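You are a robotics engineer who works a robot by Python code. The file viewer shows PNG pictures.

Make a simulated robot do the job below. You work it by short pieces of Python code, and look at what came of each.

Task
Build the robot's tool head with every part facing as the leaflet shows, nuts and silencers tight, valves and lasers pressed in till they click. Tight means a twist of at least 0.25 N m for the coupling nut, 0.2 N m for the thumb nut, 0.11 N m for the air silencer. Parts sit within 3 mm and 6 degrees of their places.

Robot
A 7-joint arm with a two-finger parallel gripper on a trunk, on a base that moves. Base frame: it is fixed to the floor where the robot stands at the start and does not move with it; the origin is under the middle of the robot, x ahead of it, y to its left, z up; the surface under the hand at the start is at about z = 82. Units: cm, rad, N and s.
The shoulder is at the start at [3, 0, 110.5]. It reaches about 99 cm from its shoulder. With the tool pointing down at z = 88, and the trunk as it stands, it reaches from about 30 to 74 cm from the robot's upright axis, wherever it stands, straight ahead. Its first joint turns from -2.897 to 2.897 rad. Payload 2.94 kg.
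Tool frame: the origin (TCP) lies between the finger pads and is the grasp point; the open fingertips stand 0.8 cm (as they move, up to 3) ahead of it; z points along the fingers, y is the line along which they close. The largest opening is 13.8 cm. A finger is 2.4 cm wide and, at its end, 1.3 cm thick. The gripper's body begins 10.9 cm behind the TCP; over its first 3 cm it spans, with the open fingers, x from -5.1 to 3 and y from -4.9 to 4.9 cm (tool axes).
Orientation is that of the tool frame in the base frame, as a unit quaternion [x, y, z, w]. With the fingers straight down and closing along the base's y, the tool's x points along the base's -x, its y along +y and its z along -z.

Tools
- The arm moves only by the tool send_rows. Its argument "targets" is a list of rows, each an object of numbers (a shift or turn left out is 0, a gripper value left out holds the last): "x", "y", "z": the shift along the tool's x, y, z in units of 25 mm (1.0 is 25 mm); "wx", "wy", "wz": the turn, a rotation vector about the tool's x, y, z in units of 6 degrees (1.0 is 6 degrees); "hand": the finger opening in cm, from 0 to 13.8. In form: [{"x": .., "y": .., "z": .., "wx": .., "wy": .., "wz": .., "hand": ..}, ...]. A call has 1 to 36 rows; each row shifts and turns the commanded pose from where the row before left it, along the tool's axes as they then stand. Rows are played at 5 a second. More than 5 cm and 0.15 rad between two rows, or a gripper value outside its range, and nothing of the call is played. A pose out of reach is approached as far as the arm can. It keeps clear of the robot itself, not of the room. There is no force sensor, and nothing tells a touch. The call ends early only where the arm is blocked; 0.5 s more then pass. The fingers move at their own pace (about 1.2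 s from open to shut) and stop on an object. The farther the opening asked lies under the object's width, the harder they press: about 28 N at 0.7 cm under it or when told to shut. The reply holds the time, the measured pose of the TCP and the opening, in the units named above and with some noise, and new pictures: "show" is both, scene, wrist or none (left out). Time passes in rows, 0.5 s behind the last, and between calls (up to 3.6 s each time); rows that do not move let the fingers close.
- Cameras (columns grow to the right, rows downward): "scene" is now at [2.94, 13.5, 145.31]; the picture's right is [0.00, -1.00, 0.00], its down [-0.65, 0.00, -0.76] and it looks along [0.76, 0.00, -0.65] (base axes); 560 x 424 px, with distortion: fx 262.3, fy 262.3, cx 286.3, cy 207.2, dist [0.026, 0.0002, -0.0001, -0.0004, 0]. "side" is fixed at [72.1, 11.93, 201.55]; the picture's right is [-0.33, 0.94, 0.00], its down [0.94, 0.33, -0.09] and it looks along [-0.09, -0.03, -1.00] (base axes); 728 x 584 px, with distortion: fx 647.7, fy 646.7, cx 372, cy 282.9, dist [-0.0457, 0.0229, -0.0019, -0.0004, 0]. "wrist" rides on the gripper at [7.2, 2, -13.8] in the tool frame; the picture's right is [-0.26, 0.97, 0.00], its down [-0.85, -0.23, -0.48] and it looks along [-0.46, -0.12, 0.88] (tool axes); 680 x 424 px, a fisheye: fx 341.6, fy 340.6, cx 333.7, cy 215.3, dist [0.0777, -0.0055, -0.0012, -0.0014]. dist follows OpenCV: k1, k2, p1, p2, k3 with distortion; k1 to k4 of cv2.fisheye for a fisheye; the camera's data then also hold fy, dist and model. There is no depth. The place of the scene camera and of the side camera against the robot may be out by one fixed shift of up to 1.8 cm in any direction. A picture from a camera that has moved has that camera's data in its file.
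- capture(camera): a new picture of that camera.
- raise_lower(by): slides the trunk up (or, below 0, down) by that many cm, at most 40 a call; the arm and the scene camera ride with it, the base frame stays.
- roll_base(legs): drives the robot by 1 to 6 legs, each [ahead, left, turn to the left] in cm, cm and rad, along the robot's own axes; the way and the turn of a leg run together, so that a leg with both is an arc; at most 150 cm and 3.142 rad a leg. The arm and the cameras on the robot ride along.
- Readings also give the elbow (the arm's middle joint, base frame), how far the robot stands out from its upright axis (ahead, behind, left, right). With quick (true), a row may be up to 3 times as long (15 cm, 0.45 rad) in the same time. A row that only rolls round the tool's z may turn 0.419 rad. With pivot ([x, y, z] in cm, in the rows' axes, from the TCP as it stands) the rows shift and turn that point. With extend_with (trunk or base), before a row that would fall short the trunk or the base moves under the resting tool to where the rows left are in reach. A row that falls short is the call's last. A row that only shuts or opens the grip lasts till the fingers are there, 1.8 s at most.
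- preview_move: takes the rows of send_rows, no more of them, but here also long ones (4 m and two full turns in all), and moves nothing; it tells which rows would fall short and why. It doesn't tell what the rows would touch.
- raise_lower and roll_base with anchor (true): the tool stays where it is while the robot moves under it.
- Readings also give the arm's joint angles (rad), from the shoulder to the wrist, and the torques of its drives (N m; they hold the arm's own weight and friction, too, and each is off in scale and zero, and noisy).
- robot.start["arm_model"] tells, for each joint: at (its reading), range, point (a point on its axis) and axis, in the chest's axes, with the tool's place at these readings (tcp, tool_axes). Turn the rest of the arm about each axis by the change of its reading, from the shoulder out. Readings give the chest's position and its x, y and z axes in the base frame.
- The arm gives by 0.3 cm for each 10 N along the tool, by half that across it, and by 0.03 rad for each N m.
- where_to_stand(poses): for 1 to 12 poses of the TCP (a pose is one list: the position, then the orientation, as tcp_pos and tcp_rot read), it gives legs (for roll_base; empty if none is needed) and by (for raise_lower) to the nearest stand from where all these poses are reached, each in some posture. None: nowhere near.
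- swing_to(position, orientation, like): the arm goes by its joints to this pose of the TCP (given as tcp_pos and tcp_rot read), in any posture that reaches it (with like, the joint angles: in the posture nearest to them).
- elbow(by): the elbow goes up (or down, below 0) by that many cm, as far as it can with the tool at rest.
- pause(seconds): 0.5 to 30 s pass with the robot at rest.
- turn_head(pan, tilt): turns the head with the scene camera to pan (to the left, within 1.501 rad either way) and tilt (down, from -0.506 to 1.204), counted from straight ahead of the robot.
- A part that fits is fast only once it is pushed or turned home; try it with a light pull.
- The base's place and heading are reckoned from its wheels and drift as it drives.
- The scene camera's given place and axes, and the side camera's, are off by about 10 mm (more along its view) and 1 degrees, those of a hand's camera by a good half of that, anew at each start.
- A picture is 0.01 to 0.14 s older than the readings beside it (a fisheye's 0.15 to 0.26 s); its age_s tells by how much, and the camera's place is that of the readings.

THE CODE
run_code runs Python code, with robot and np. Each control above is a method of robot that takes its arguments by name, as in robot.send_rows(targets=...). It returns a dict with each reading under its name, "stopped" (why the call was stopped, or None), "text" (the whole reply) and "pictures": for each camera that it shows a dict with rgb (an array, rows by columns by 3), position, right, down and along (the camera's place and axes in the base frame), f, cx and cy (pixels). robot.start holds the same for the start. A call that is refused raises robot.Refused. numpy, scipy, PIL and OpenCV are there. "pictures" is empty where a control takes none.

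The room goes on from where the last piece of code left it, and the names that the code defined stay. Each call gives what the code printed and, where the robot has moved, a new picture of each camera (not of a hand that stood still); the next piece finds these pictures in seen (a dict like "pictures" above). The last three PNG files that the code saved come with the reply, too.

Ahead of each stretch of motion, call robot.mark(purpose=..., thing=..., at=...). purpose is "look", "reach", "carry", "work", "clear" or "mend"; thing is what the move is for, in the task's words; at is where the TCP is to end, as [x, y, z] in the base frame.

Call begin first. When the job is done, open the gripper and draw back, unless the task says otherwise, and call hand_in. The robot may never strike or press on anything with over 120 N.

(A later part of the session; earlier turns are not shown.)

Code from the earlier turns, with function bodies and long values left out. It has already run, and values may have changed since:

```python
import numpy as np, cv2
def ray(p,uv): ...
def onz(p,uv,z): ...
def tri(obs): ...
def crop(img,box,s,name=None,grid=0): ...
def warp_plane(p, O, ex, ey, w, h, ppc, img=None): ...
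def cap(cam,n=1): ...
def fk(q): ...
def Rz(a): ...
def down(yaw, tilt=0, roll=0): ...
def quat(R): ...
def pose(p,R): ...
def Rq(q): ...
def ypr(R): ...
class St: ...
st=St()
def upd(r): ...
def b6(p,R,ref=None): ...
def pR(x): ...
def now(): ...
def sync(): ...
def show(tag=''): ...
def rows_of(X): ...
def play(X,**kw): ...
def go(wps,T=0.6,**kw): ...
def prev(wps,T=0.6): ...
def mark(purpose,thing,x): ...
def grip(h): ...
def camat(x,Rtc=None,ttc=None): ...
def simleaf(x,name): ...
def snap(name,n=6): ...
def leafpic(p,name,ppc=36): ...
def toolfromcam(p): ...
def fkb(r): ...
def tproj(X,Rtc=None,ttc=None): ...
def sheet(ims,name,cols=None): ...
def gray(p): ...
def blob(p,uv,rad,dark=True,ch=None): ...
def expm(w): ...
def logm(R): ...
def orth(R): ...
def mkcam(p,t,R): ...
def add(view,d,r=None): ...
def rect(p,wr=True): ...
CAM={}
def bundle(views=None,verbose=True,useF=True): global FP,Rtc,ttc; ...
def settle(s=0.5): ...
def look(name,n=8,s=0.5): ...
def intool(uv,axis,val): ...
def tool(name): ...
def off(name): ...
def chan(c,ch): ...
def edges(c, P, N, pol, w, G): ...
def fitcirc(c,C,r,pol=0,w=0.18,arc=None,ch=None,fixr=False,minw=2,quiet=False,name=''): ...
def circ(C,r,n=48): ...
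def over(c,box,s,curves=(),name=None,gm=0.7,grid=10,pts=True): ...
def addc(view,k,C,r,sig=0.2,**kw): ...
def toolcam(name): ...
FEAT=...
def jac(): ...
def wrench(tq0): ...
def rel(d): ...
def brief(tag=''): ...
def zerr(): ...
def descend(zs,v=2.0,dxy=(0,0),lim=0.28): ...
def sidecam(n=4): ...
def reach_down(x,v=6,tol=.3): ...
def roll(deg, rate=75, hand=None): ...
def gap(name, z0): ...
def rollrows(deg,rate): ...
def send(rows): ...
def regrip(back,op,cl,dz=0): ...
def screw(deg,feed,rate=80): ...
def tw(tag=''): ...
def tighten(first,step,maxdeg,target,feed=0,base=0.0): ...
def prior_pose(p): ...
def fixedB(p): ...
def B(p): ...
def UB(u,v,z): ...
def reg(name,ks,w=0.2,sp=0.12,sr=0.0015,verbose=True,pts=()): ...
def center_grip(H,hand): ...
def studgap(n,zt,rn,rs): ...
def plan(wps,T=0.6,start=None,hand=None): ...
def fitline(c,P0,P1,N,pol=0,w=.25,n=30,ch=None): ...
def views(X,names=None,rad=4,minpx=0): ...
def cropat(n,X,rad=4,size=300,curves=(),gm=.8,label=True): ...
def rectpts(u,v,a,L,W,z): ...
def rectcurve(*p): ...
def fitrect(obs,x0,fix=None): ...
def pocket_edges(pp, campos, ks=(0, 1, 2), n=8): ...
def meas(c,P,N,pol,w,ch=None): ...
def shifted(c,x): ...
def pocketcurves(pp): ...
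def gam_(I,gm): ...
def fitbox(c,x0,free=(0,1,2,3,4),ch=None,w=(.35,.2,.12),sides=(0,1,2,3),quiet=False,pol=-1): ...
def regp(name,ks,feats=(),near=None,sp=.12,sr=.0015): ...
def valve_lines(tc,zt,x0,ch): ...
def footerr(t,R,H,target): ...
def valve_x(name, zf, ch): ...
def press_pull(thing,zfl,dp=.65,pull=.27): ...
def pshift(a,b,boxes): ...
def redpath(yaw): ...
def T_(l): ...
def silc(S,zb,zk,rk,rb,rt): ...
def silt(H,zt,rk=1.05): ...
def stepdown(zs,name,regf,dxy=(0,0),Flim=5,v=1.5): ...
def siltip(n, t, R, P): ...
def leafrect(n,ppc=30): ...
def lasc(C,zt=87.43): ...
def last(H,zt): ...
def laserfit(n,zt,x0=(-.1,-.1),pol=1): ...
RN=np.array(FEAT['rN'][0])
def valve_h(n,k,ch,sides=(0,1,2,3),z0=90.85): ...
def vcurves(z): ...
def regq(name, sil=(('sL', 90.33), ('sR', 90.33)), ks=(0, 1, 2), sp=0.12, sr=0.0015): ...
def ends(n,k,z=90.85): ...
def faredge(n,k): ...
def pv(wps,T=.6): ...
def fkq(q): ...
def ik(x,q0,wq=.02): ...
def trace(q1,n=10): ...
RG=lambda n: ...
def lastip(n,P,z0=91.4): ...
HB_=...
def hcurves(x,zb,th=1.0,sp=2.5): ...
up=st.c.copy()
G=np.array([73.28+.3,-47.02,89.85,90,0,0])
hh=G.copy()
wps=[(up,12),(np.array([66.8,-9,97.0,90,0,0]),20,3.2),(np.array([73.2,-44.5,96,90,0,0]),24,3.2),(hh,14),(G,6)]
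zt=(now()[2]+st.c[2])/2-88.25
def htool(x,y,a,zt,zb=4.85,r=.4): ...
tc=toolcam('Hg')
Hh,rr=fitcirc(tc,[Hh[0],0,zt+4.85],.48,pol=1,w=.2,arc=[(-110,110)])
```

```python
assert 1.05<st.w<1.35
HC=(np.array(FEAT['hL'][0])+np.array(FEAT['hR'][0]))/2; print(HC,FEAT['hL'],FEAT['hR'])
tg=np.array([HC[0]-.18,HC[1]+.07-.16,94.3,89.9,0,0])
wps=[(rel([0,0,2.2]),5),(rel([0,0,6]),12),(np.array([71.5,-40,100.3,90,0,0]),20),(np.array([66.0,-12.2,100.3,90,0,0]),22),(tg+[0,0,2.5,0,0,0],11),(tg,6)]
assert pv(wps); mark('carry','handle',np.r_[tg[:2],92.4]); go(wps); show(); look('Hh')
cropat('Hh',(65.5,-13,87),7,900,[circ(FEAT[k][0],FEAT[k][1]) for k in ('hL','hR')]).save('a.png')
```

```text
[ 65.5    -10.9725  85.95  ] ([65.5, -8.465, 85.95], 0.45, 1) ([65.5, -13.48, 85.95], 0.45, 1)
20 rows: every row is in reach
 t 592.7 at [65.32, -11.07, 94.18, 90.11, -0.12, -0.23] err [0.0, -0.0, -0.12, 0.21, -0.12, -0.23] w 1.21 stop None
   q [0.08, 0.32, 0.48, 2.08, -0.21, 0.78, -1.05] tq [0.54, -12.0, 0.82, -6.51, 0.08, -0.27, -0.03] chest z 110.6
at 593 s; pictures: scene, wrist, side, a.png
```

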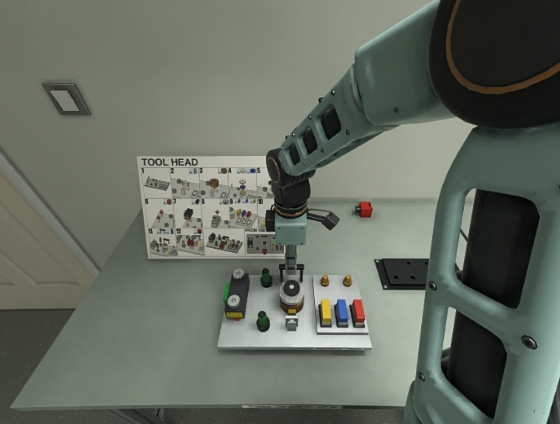

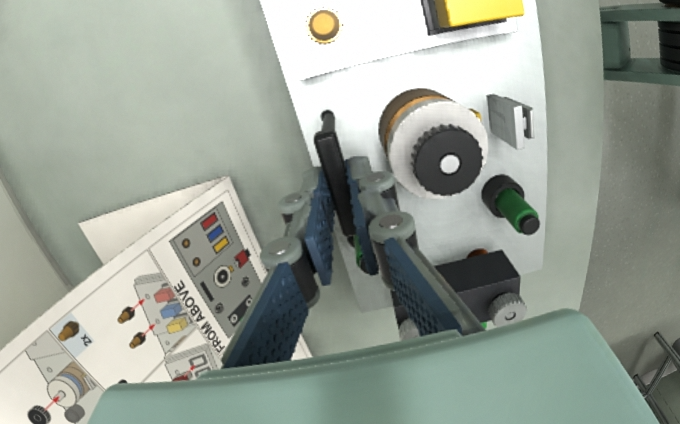

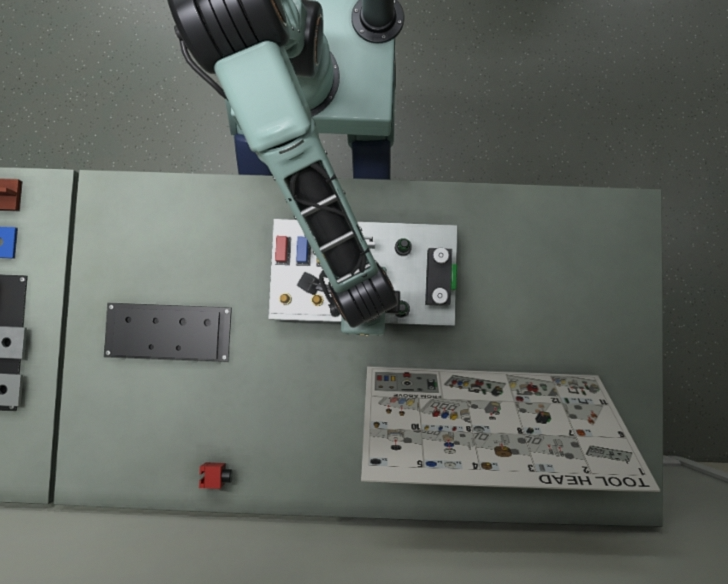

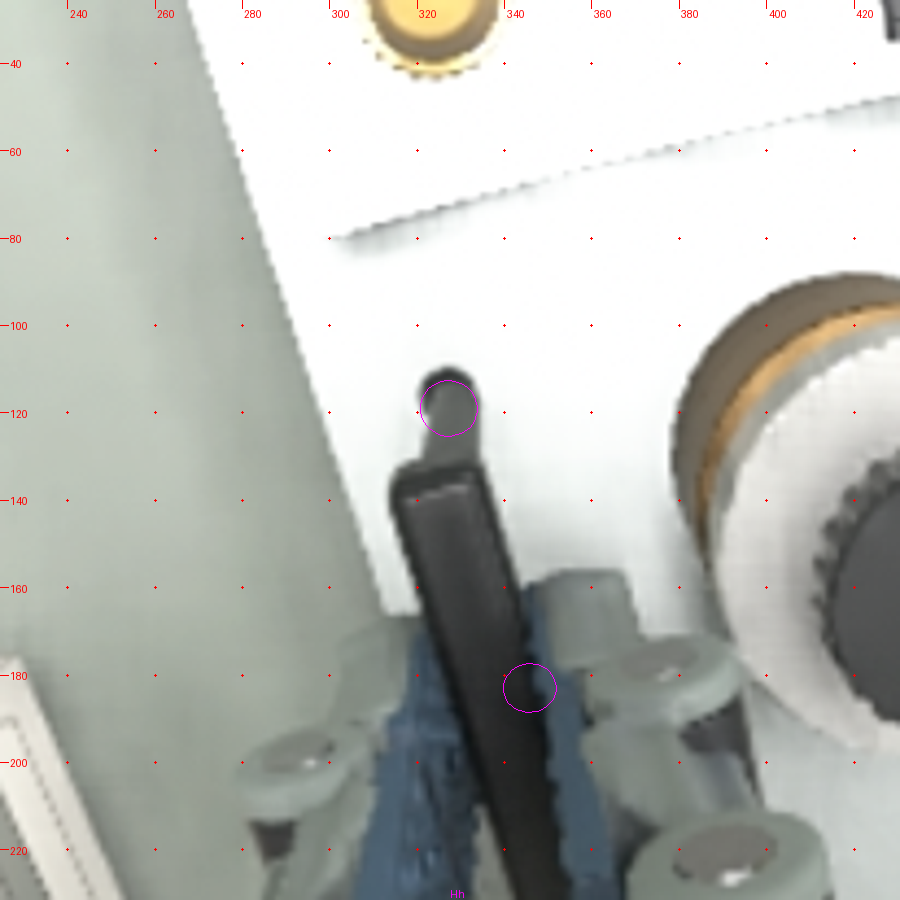

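```python
FEAT['hRa']=(FEAT['hR'][0],.45,1,{'arc':[(175,365)],'fixr':True})
FEAT['sLt']=([63.99,-19.26,90.33],.57,-1)
t,R=reg('Hh',['hRa','Ct','sLt'],w=.25)
tc=toolcam('Hh')
# leg sides in the tool frame
ls=[fitline(tc,[2.55,sg*.39,4.6],[2.55,sg*.39,6.2],[0,sg,0],1,.2) for sg in (1,-1)]; print('leg sides',ls,'y',(ls[0]-ls[1])/2,'dia',.78+ls[0]+ls[1])
bs=[fitline(tc,[0.9,sg*.6,2.2],[2.7,sg*.6,2.2],[0,sg,0],1,.2) for sg in (1,-1)]; print('bar sides',bs,'y',(bs[0]-bs[1])/2)
for zf_ in (7.3,7.5,7.7): print(zf_,fitcirc(tc,[2.55,0,zf_],.38,pol=-1,w=.15,arc=[(-60,60)],fixr=True,quiet=True)[0])
print(R.T@(np.array(FEAT['hR'][0])-t),R.T@(np.array(FEAT['hL'][0])-t))
over(tc,(308,100,348,145),20,[circ([2.55,0,7.5],.39),circ(R.T@(np.array(FEAT['hR'][0])-t),.45)],'a.png',gm=.6,pts=False)
```

```text
reg Hh d [-0.11  0.03 -0.09] [ 0.05 -0.01 -0.03] res [[0.0, 0.4], [-0.2, -0.1], [0.2, -0.2]] dr [ 0.   -0.02 -0.02]
   tool [ 65.383 -10.87   94.183] [90.16 -0.13 -0.25] off [ 0.06  0.19 -0.12  0.26 -0.13 -0.25]
leg sides [array([0.03647181, 0.04140312]), array([0.00151089, 0.05004038])] y [ 0.01748046 -0.00431863] dia [0.8179827 0.8714435]
bar sides [array([-0.02158148, -0.02688856]), array([0.06524479, 0.06889925])] y [-0.04341313 -0.0478939 ]
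7.3 [2.61730925 0.0364991  7.3       ]
7.5 [2.57909339 0.02188226 7.5       ]
7.7 [2.54076392 0.00830941 7.7       ]
[ 2.59208649 -0.07406277  8.23906858] [-2.42288136 -0.08834101  8.22817507]
at 593 s; pictures: a.png
```

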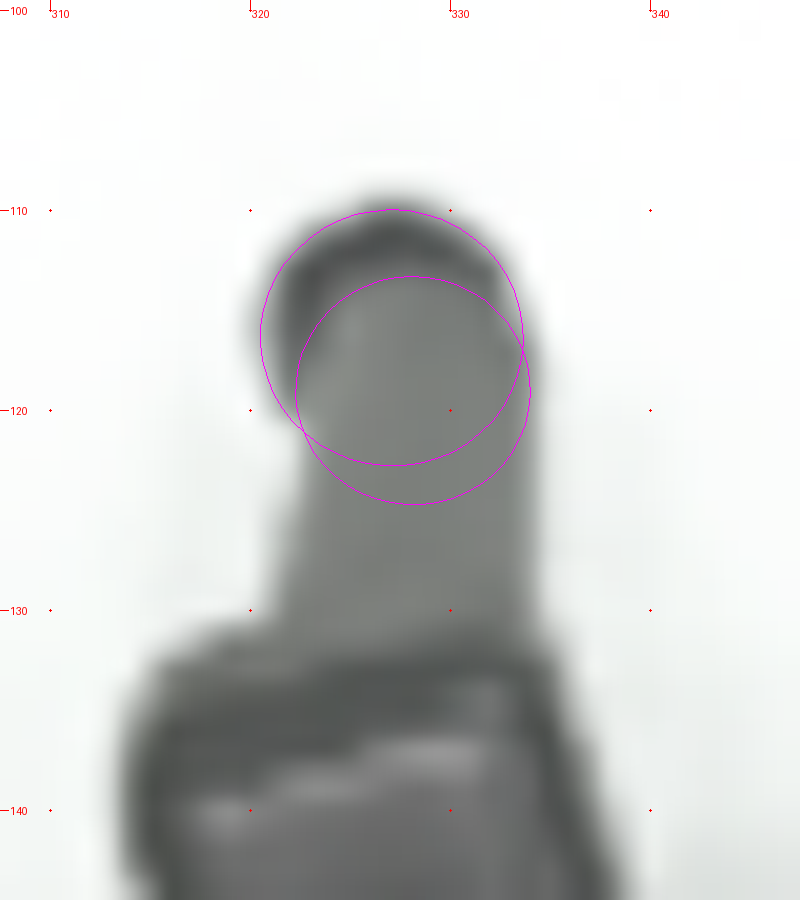

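```python
TQ0=st.tq.copy(); FEAT['rNc']=([RN[0],RN[1],91.47],.7,1,{'arc':[(70,170)],'fixr':True})
RG=lambda n:reg(n,['Ct','sLt'],w=.25,verbose=False)
t,R=stepdown([93.15,92.6],'Hk',RG,dxy=(.09,-.02),v=1.5,Flim=5)
tc=toolcam('Hk'); pshift('Hh','Hk',[(310,128,345,170),(325,200,360,240)])
over(tc,(290,95,400,240),5,[],'a.png',gm=.6,pts=False)
```

```text
z93.15 at [65.46, -11.04, 93.17, 89.95] err [0.05, 0.05, 0.02, 0.05, -0.21, -0.3] w 1.21 F [-0.1, -0.7, 0.8, 0.5, 0.2, 0.1] tq7 -0.04 
   true z 93.143 over cmd -0.01 xy [ 65.531 -10.902]
z92.6 at [65.4, -11.04, 92.6, 89.95] err [-0.01, 0.05, -0.0, 0.05, -0.21, -0.3] w 1.21 F [1.1, -1.1, 1.3, 1.0, 0.8, 0.3] tq7 0.0 
   true z 92.69 over cmd 0.09 xy [ 65.526 -10.948]
Hh Hk [[0.02, 0.07], [0.13, -0.14]]
at 595 s; pictures: scene, wrist, side, a.png
```

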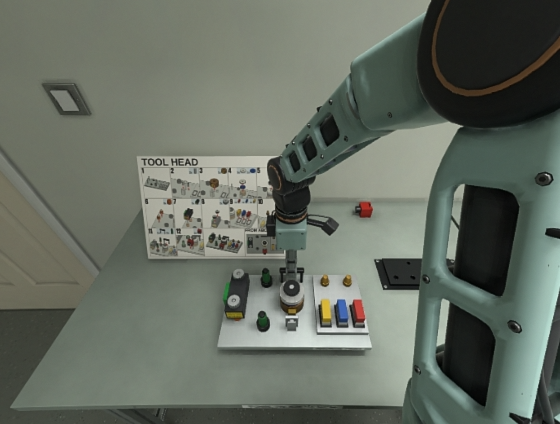

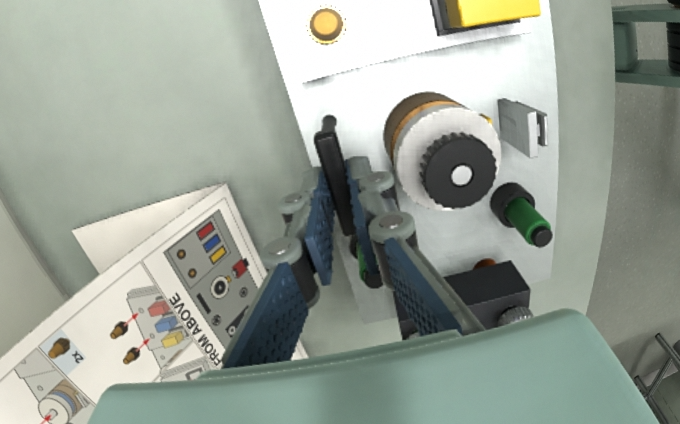

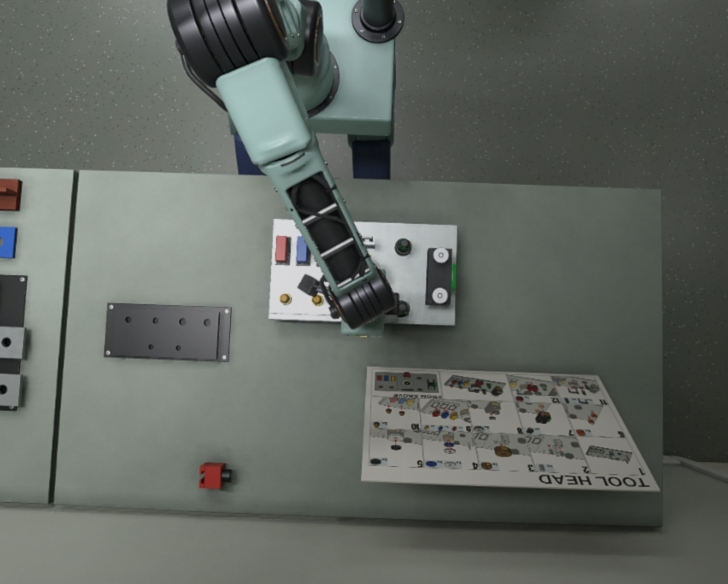

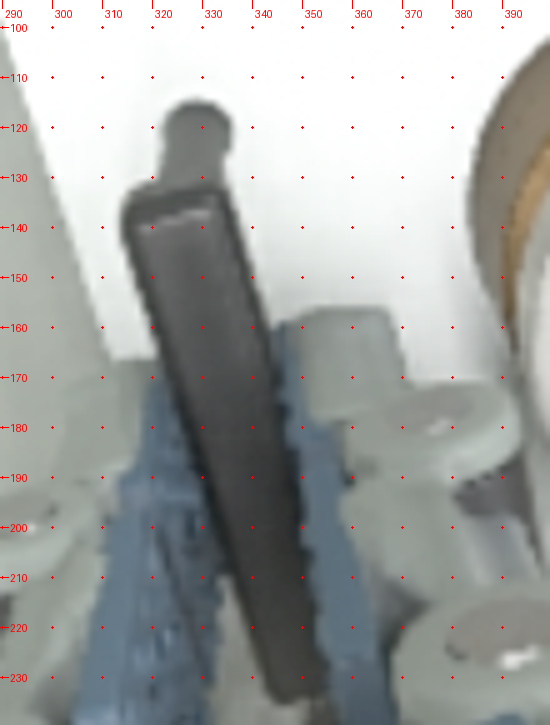

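```python
mark('work','handle',np.r_[st.c[:2],92.3])
t,R=stepdown([92.2,91.85,91.5],'Hl',RG,v=1.5,Flim=8)
pshift('Hh','Hl',[(310,128,345,170),(325,200,360,240)])
```

```text
z92.2 at [65.36, -11.03, 92.14, 90.11] err [-0.05, 0.05, -0.06, 0.21, -0.21, -0.3] w 1.21 F [2.1, 1.6, -2.6, -0.5, 0.5, 0.0] tq7 -0.09 
   true z 92.142 over cmd -0.06 xy [ 65.517 -10.944]
z91.85 at [65.44, -11.08, 91.99, 90.11] err [0.03, 0.0, 0.14, 0.21, -0.21, -0.3] w 1.21 F [0.2, -1.3, 5.3, 0.7, 0.6, 0.2] tq7 0.03 
   true z 91.981 over cmd 0.13 xy [ 65.508 -10.946]
z91.5 at [65.43, -11.08, 91.98, 90.11] err [0.02, 0.01, 0.48, 0.21, 0.02, -0.41] w 1.21 F [-2.8, -2.6, 16.0, 1.1, 0.0, 0.2] tq7 -0.02 
   true z 91.9 over cmd 0.4 xy [ 65.518 -10.953]
Hh Hl [[0.09, 0.14], [0.13, 0.05]]
at 598 s; pictures: scene, wrist, side
```

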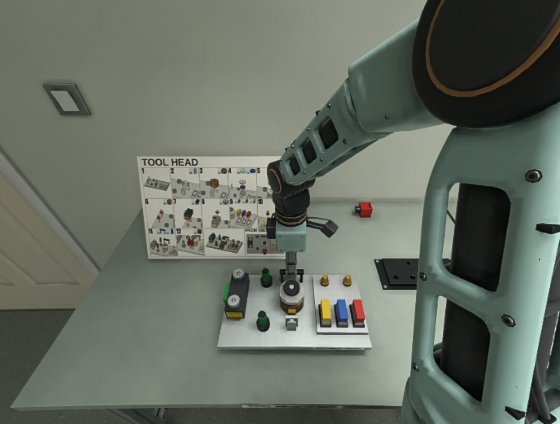

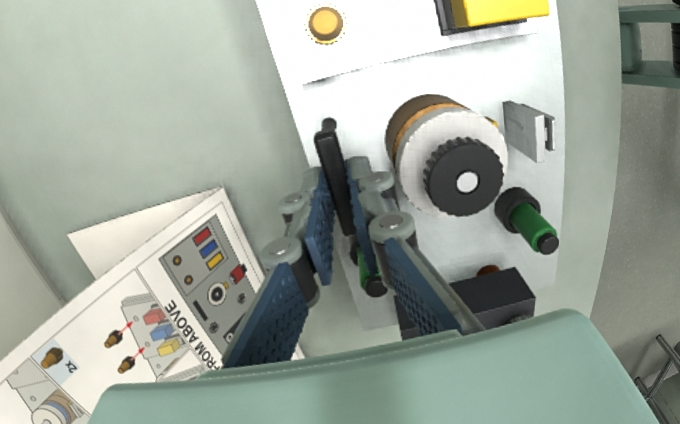

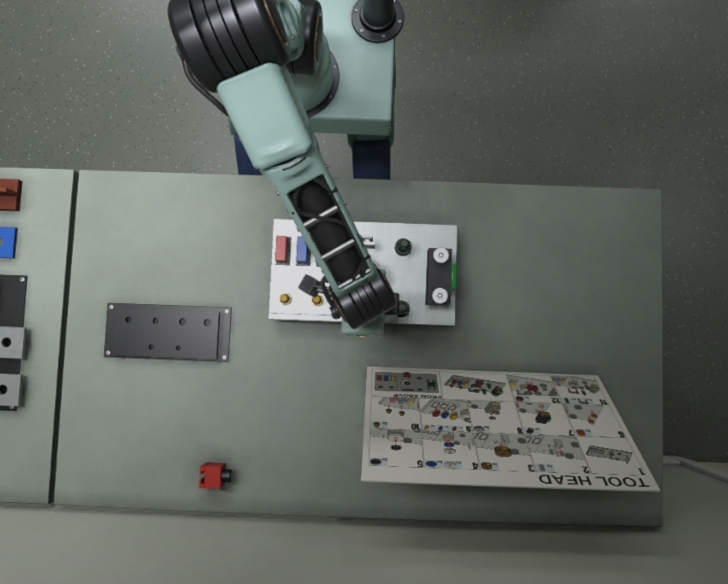

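```python
vs=views((96,-36.5,84)); print([(round(d),n,u.tolist()) for d,n,u in vs][:16])
sheet([cropat(n,(96,-36.5,84),5,460) for d,n,u in vs[:8] if n not in('Vg','Hg','Bg','Gg')][:6],'a.png',3)
vs=views((53.5,-11,88)); print([(round(d),n) for d,n,u in vs][:50])
sheet([cropat(n,(53.5,-11,88),4,460) for n in ['Hl','Hh','Jm','Jh','Kq','Zm','Qn','D2k','Bk']],'b.png',3)
```

```text
[(21, 'Vg', [116.0, 73.0]), (21, 'V1', [115.0, 70.0]), (24, 'Tg', [622.0, 102.0]), (24, 'T2', [622.0, 102.0]), (28, 'T1', [566.0, 88.0]), (35, 'G1', [208.0, 323.0]), (36, 'D1', [652.0, 47.0]), (36, 'B1', [274.0, 325.0]), (37, 'H1', [145.0, 323.0]), (37, 'Hg', [142.0, 325.0]), (47, 'Qo', [602.0, 329.0]), (56, 'D1h', [649.0, 276.0]), (60, 'U4', [660.0, 298.0]), (60, 'Gl', [644.0, 311.0]), (61, 'Gh', [636.0, 308.0]), (65, 'Fp', [653.0, 324.0])]
[(17, 'Bk'), (19, 'D2k'), (20, 'Uk'), (20, 'D1l'), (20, 'Qo'), (20, 'D1k'), (21, 'Wk'), (21, 'D2i'), (21, 'D1j'), (21, 'Jl'), (21, 'Jm'), (21, 'Jk'), (22, 'Sk'), (22, 'D1i'), (22, 'Tk'), (23, 'Hl'), (23, 'Nm'), (23, 'Jh'), (23, 'Kp'), (23, 'Kq'), (23, 'Kl'), (23, 'Hk'), (23, 'Km'), (24, 'Kk'), (24, 'Kn'), (24, 'Uh'), (24, 'Bh2'), (24, 'Wh'), (24, 'Yl'), (24, 'Ym'), (24, 'Bh'), (24, 'Yk'), (24, 'Ek'), (25, 'Ns'), (25, 'Hh'), (25, 'Yi'), (25, 'Qm'), (25, 'Nq'), (25, 'Yh'), (25, 'Qn'), (25, 'Nt'), (25, 'Ql'), (25, 'Qk'), (25, 'Kh'), (26, 'Nn'), (26, 'Nr'), (26, 'Nl'), (26, 'No'), (26, 'Zn'), (26, 'Np')]
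at 598 s; pictures: a.png, b.png
```

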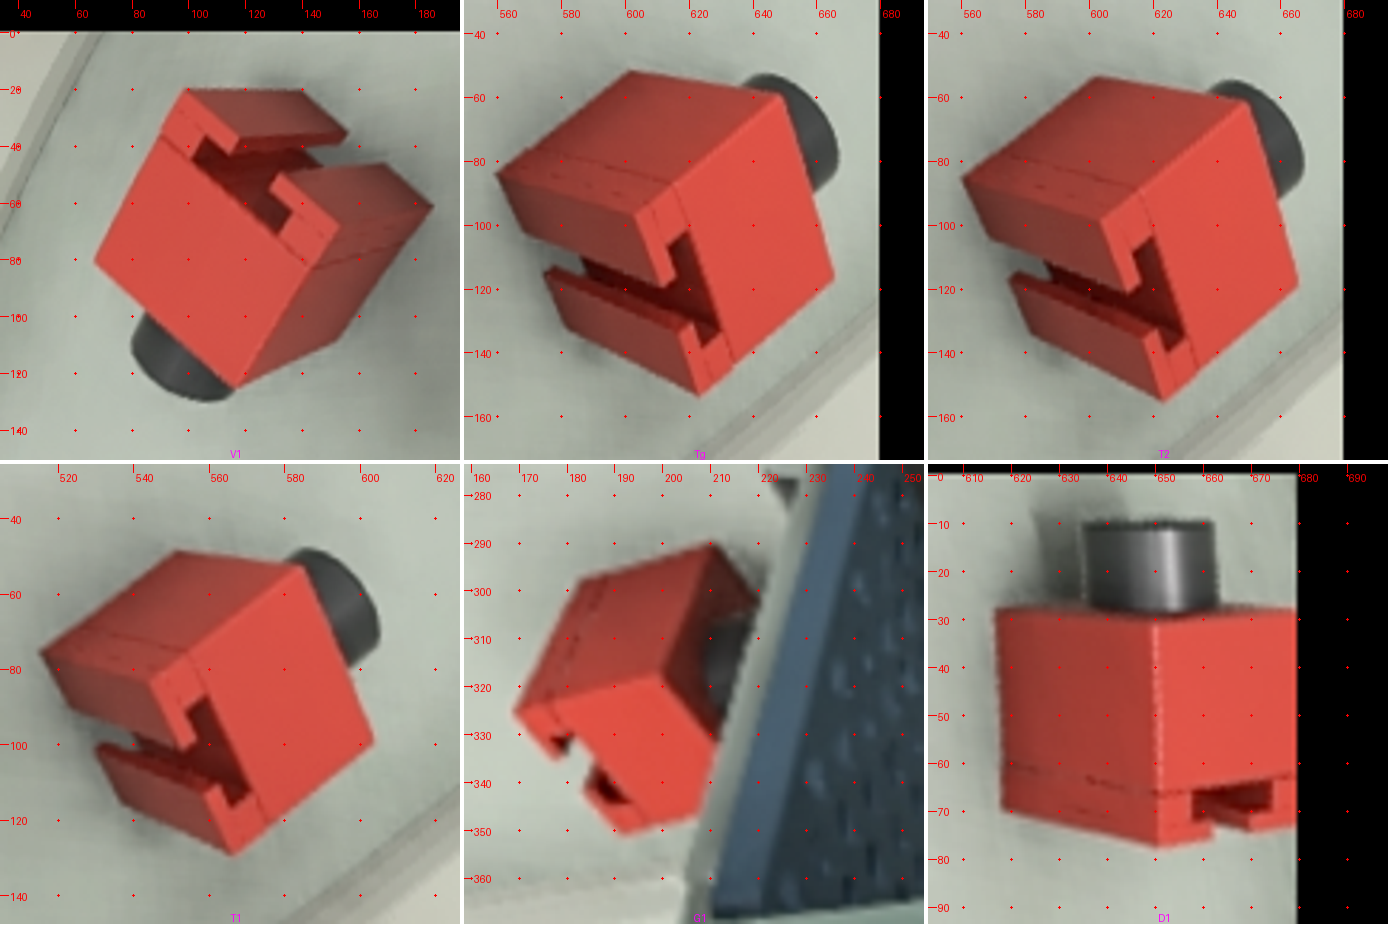

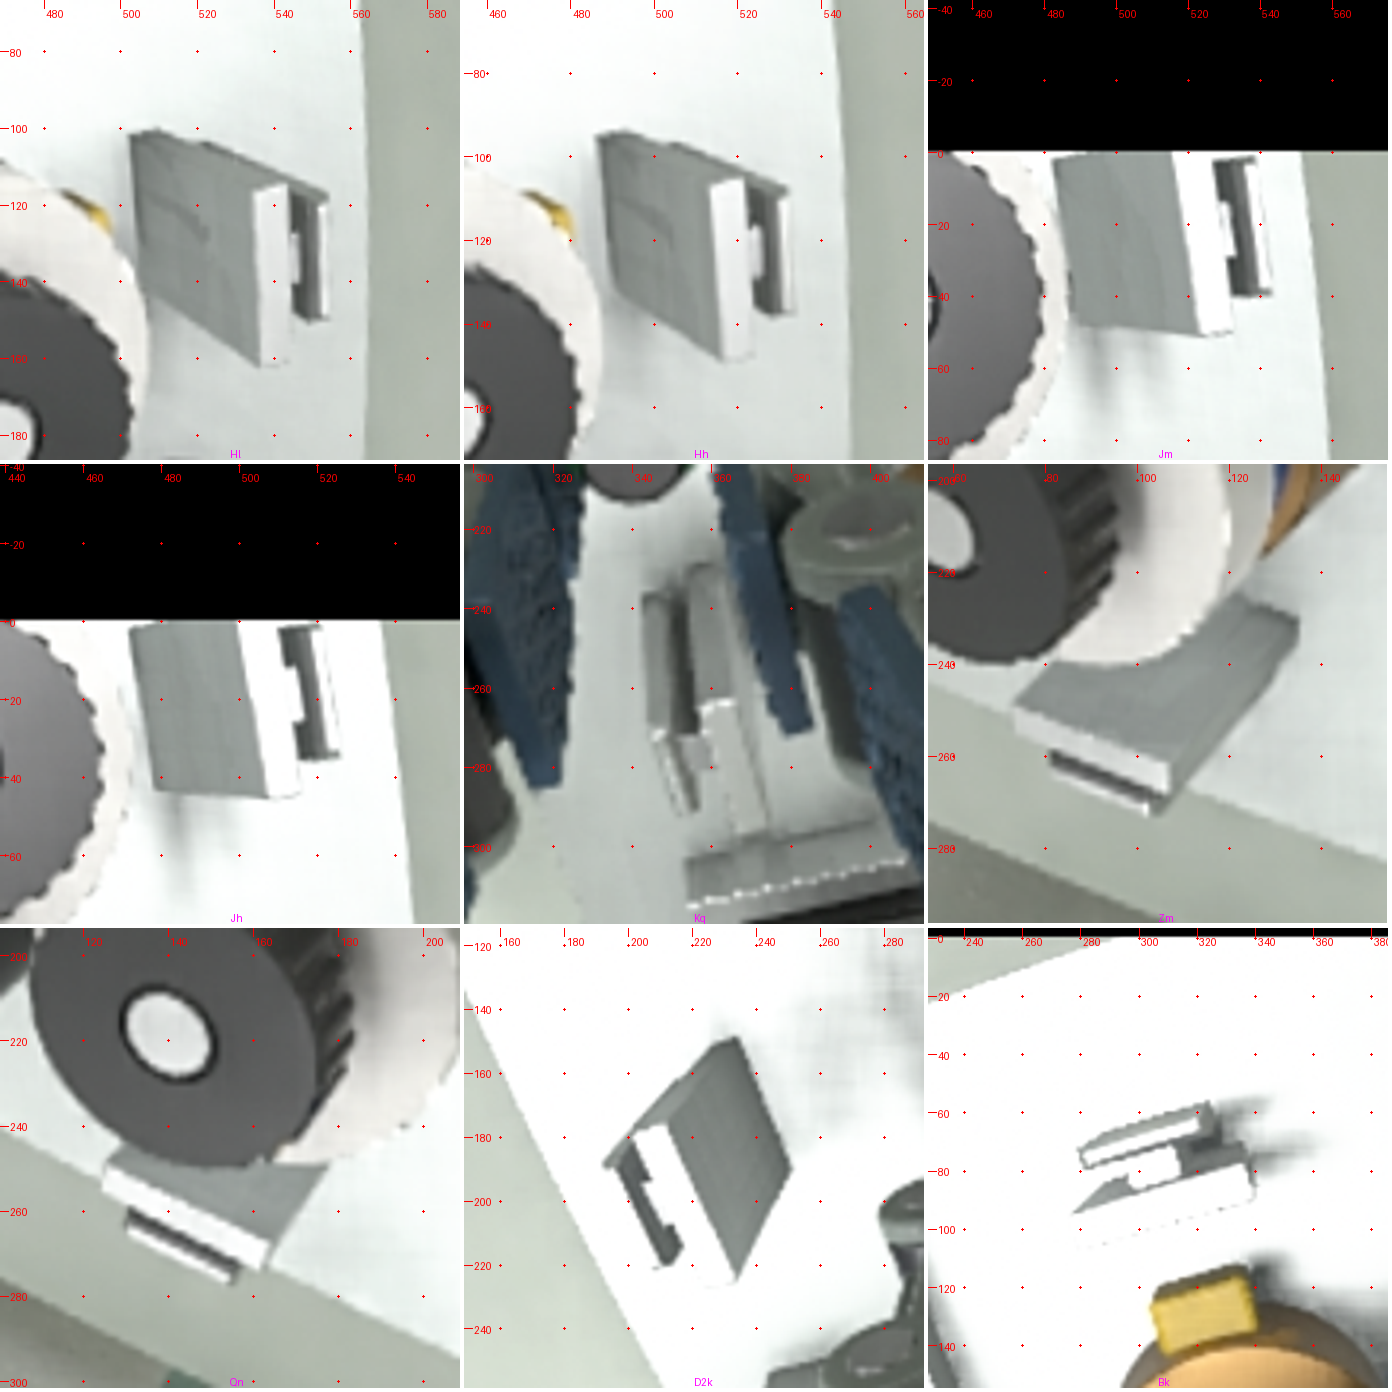

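```python
reg('Hl',['Ct','sLt','rNc'],w=.25); reg('Hk',['Ct','sLt','rNc'],w=.25)
sheet([cropat(n,(53.3,-11,89.2),2.5,640,gm=1.6) for n in ['Hl','Hh','Jh','D2k','Bk','Uk']],'a.png',3)
sheet([cropat(n,(53.3,-11,89.2),2.5,640,gm=1.2) for n in ['Kq','Kh','Yl','D1l','Qo','Zm']],'b.png',3)
```

```text
reg Hl d [-0.1  -0.06 -0.  ] [ 0.05  0.04 -0.17] res [[-0.1, -0.3], [0.1, -0.0], [-0.1, 0.4]] dr [-0.02 -0.02  0.  ]
   tool [ 65.53  -10.959  91.923] [90.06  0.   -0.3 ] off [ 0.12  0.12  0.42  0.16  0.   -0.3 ]
reg Hk d [-0.11 -0.03  0.16] [ 0.08  0.09 -0.05] res [[-0.2, -0.2], [0.1, -0.0], [0.2, 0.4]] dr [-0.02 -0.02  0.  ]
   tool [ 65.534 -10.956  92.739] [90.09 -0.13 -0.15] off [ 0.12  0.13  0.14  0.19 -0.13 -0.15]
at 598 s; pictures: a.png, b.png
```

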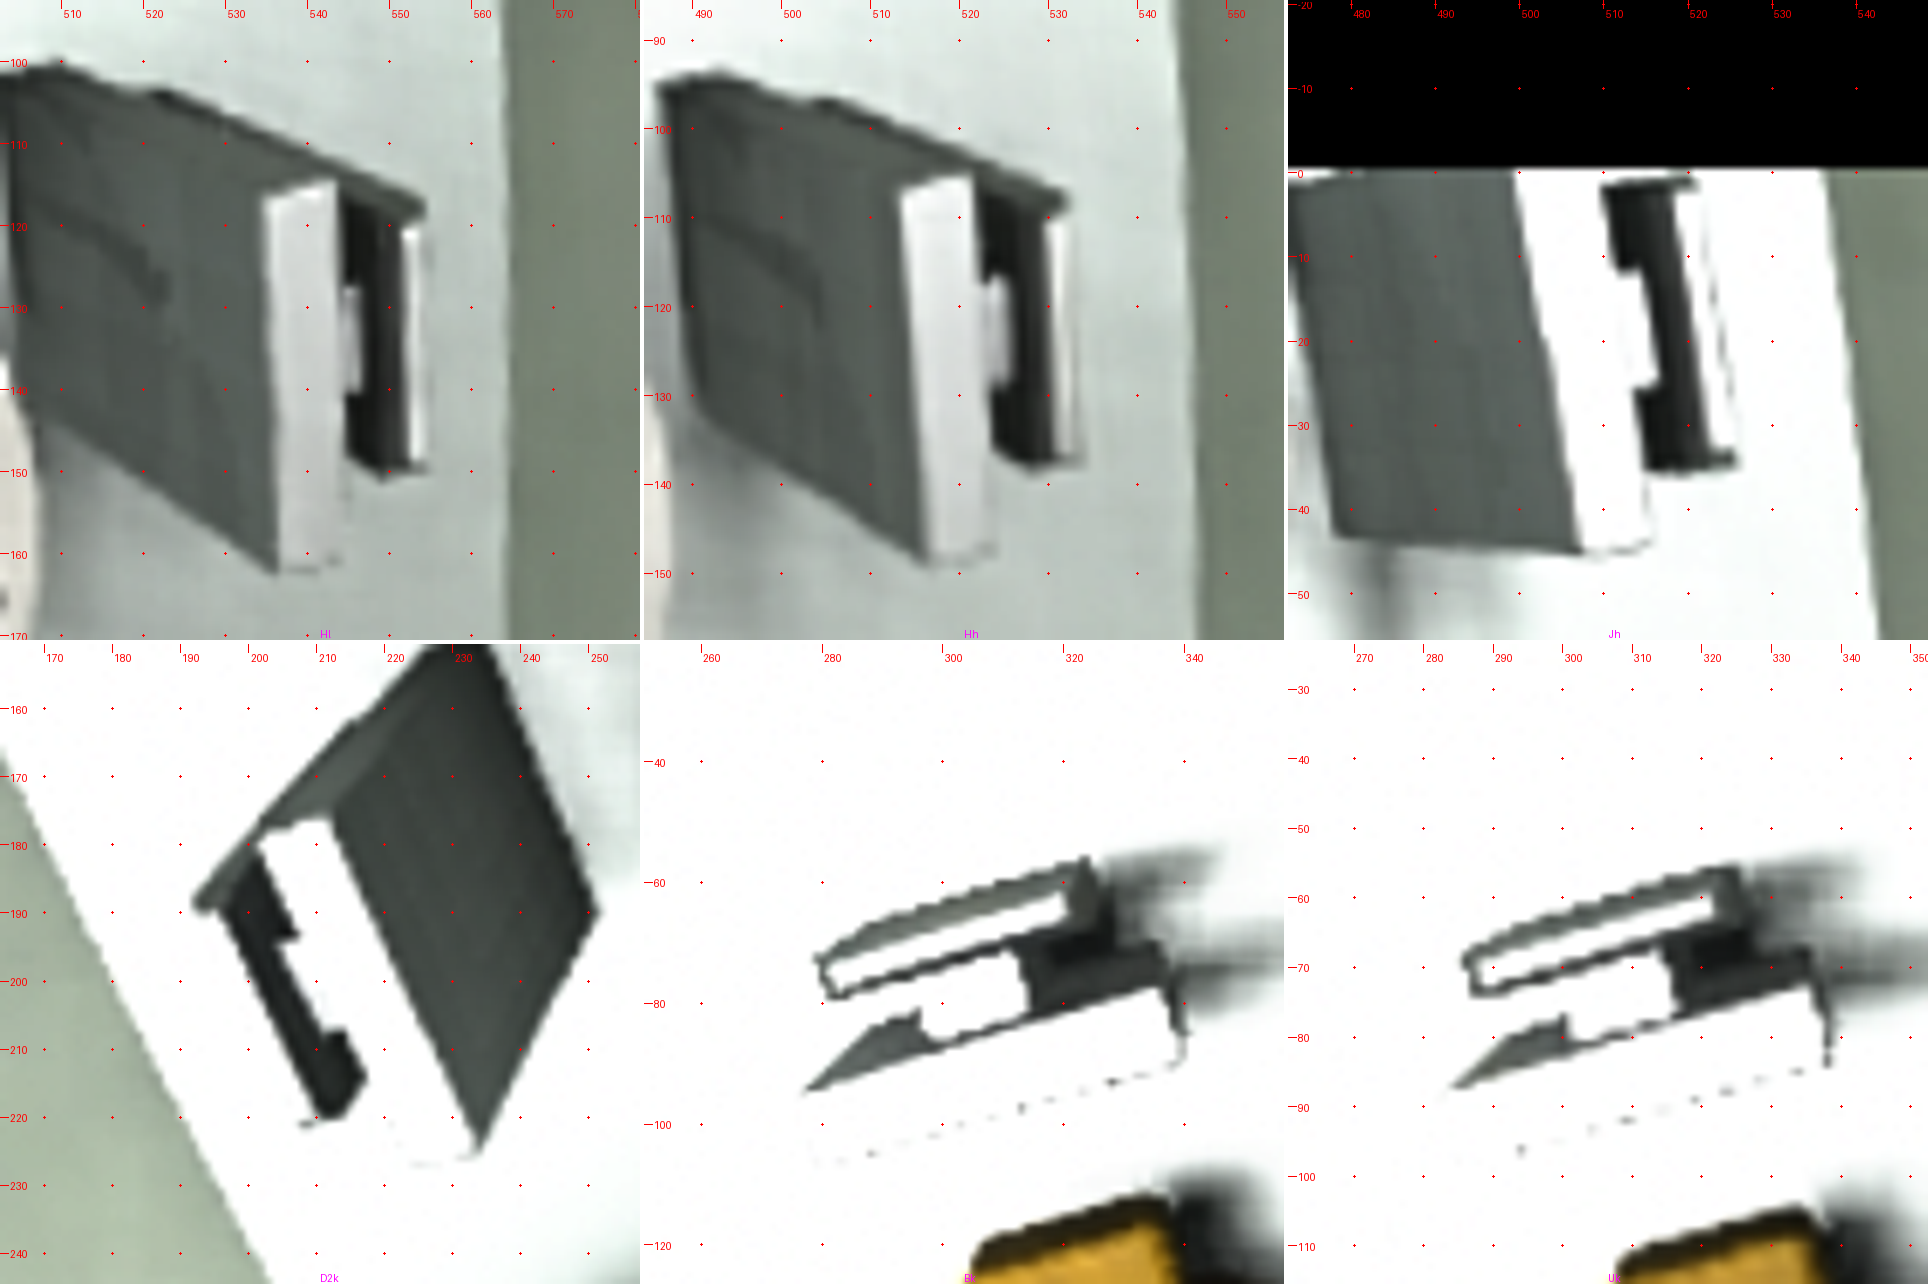

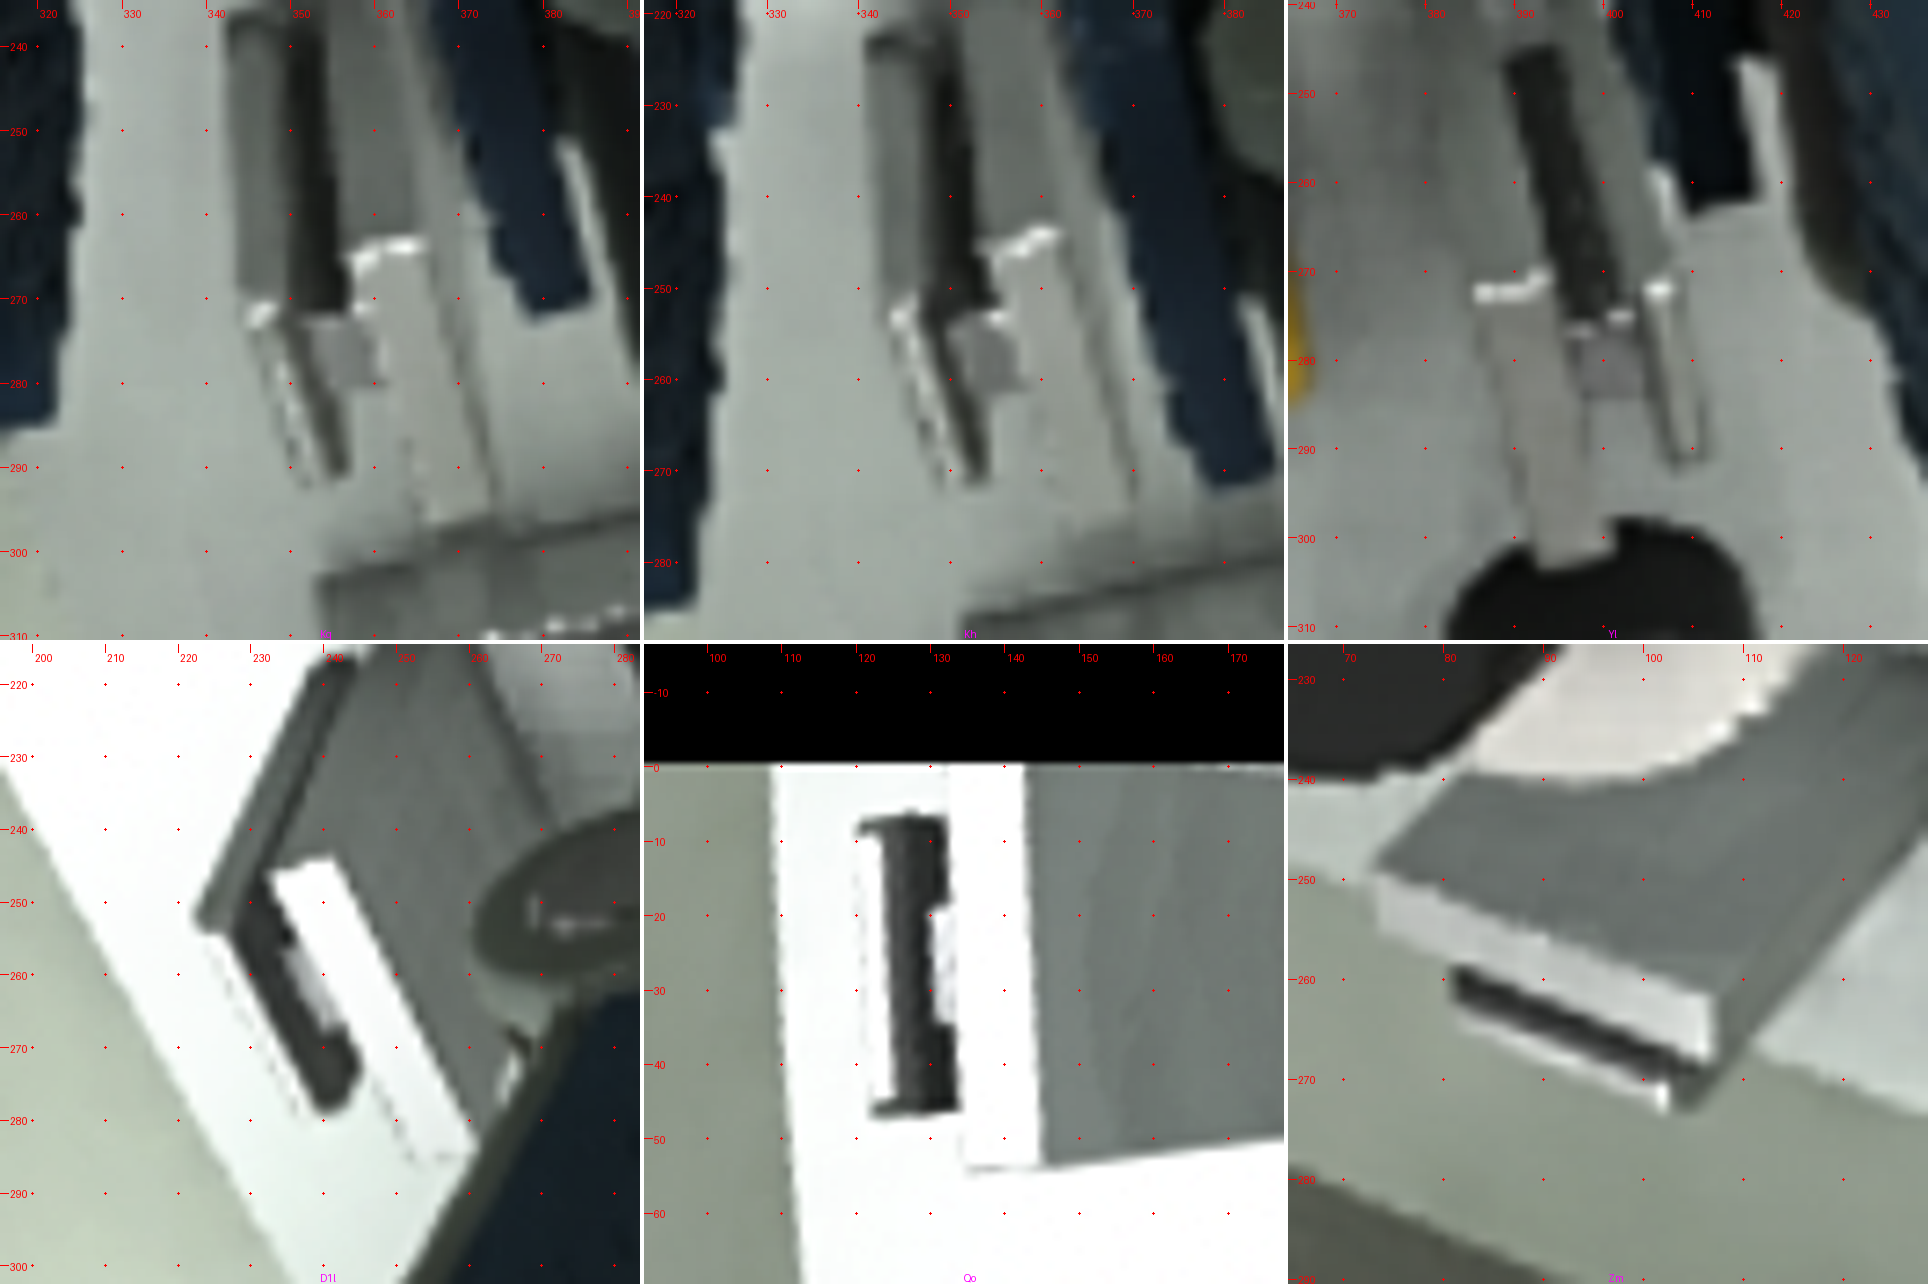

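```python
BP=fitrect([('Hl',[(534.5,116.5),(543.7,114.3),(544.3,161.5),(536.3,162.3)]),('Hh',[(513.3,106.7),(521.5,105),(524.5,148),(516.7,149.3)]),('D2k',[(201,179),(211.5,175.5),(234,225.5),(224,227.5)]),('Bk',[(277,94.5),(336,76.5),(340.5,90.3)]),('Zm',[(73,249),(107.3,262),(107,268.5),(73.3,255)]),('D1l',[(232.3,246),(241.3,243.5),(261.5,285),(253,286)]),('Kq',[(356.7,265.3),(365.5,263)]),('Yl',[(385.5,272),(394.3,270.3),(392.5,304),(401.5,302)])],[54.1,-11,90,2.8,.6,90.3])
FL=fitrect([('Hl',[(551.5,120),(554.7,119),(555,149.5),(552.3,150)]),('Bk',[(280,74),(319.5,60.5),(321.5,65.5),(282,79)]),('Qo',[(120.5,9),(123.7,9),(125.3,45),(122,45)]),('D2k',[(192,190),(195.5,189),(210.5,220),(207.5,221)]),('Jh',[(518.3,2.7),(521.5,2),(526,33),(522.5,33.3)]),('Kq',[(345,272.5),(348.3,271.5)]),('Yl',[(404.7,272),(408,271.5),(408,292),(411.5,291.5)])],[53.0,-11,90,1.8,.25,90.3])
WB=fitrect([('Kq',[(351.7,272),(358.5,271.7),(361,280.5),(354,280.5)]),('Hl',[(546.7,127.5),(546.7,140)]),('D2k',[(204,194.5),(210.5,208)]),('Bk',[(299,87),(314.5,81.5),(311.5,70.5)]),('Jh',[(514.3,11.7),(516.7,25.3)]),('Yl',[(396,276.3),(403.5,275),(397.7,284.3),(405,284)])],[53.5,-11,90,.8,.6,89.9])
sheet([cropat(n,(96,-36.5,85.5),3.6,900,gm=.8) for n in ['V1','T2']],'a.png',2)
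sheet([cropat(n,(53.3,-11,89.2),2.5,480,[rectcurve(*BP),rectcurve(*FL),rectcurve(*WB)],gm=1.4) for n in ['Hl','Jh','D2k','Bk','Kq','Yl','Qo','Zm']],'b.png',4)
```

```text
[ 53.983 -10.985  89.921   2.751   0.563  90.092] res [0.4, -0.2, 0.0, 0.2, 0.4, -0.8, -0.0, 0.3, 0.1, 0.3, 0.2, 0.3, -0.5, -0.2, -0.6, 0.3, -0.3, -0.2, -0.5, 0.1, -0.3, -0.5, -0.3, 0.1, -1.3, 0.1, 0.7, 0.4, -0.4, -0.8, -0.4, -0.2, -0.3, 0.7, 0.2, 0.5, -0.2, 0.2, 0.1, 0.5, 0.9, 0.7, 0.8, -0.5, -0.0, 0.3, -0.4, -1.3, -0.1, -1.0, -0.6, 0.5, -0.6, 0.1, -0.1, -0.9, -0.9, -0.8]
[ 52.985 -10.987  90.378   1.775   0.209  89.911] res [0.1, 0.2, -0.0, 0.5, 0.2, -0.6, -0.1, -0.4, 1.0, -0.8, 0.9, 0.6, 0.2, 0.3, 0.5, -1.3, -0.6, 0.8, -0.2, 0.3, 0.3, 0.7, 0.0, 1.0, -0.3, 0.9, -0.3, 0.7, -0.1, 0.4, -0.6, 0.4, -0.5, -0.4, -0.4, -0.2, -0.3, 0.4, 0.0, 0.6, -0.0, -1.3, -0.1, -1.0, -0.8, 0.3, -0.9, -0.0, 0.1, 0.2, -0.3, -0.1]
[ 53.427 -10.984  89.307   0.756   0.48   89.529] res [-0.1, 0.5, 0.5, -0.8, 0.5, -0.7, 0.3, 0.8, 0.2, -0.1, 0.4, -0.2, -0.0, 0.3, -0.5, -0.2, -0.6, -1.4, 0.2, -0.5, 0.2, 0.2, 0.3, 0.3, -0.3, -0.0, -0.4, 0.2, -0.7, -0.2, -0.3, 0.6, -0.6, -0.7]
at 598 s; pictures: a.png, b.png
```

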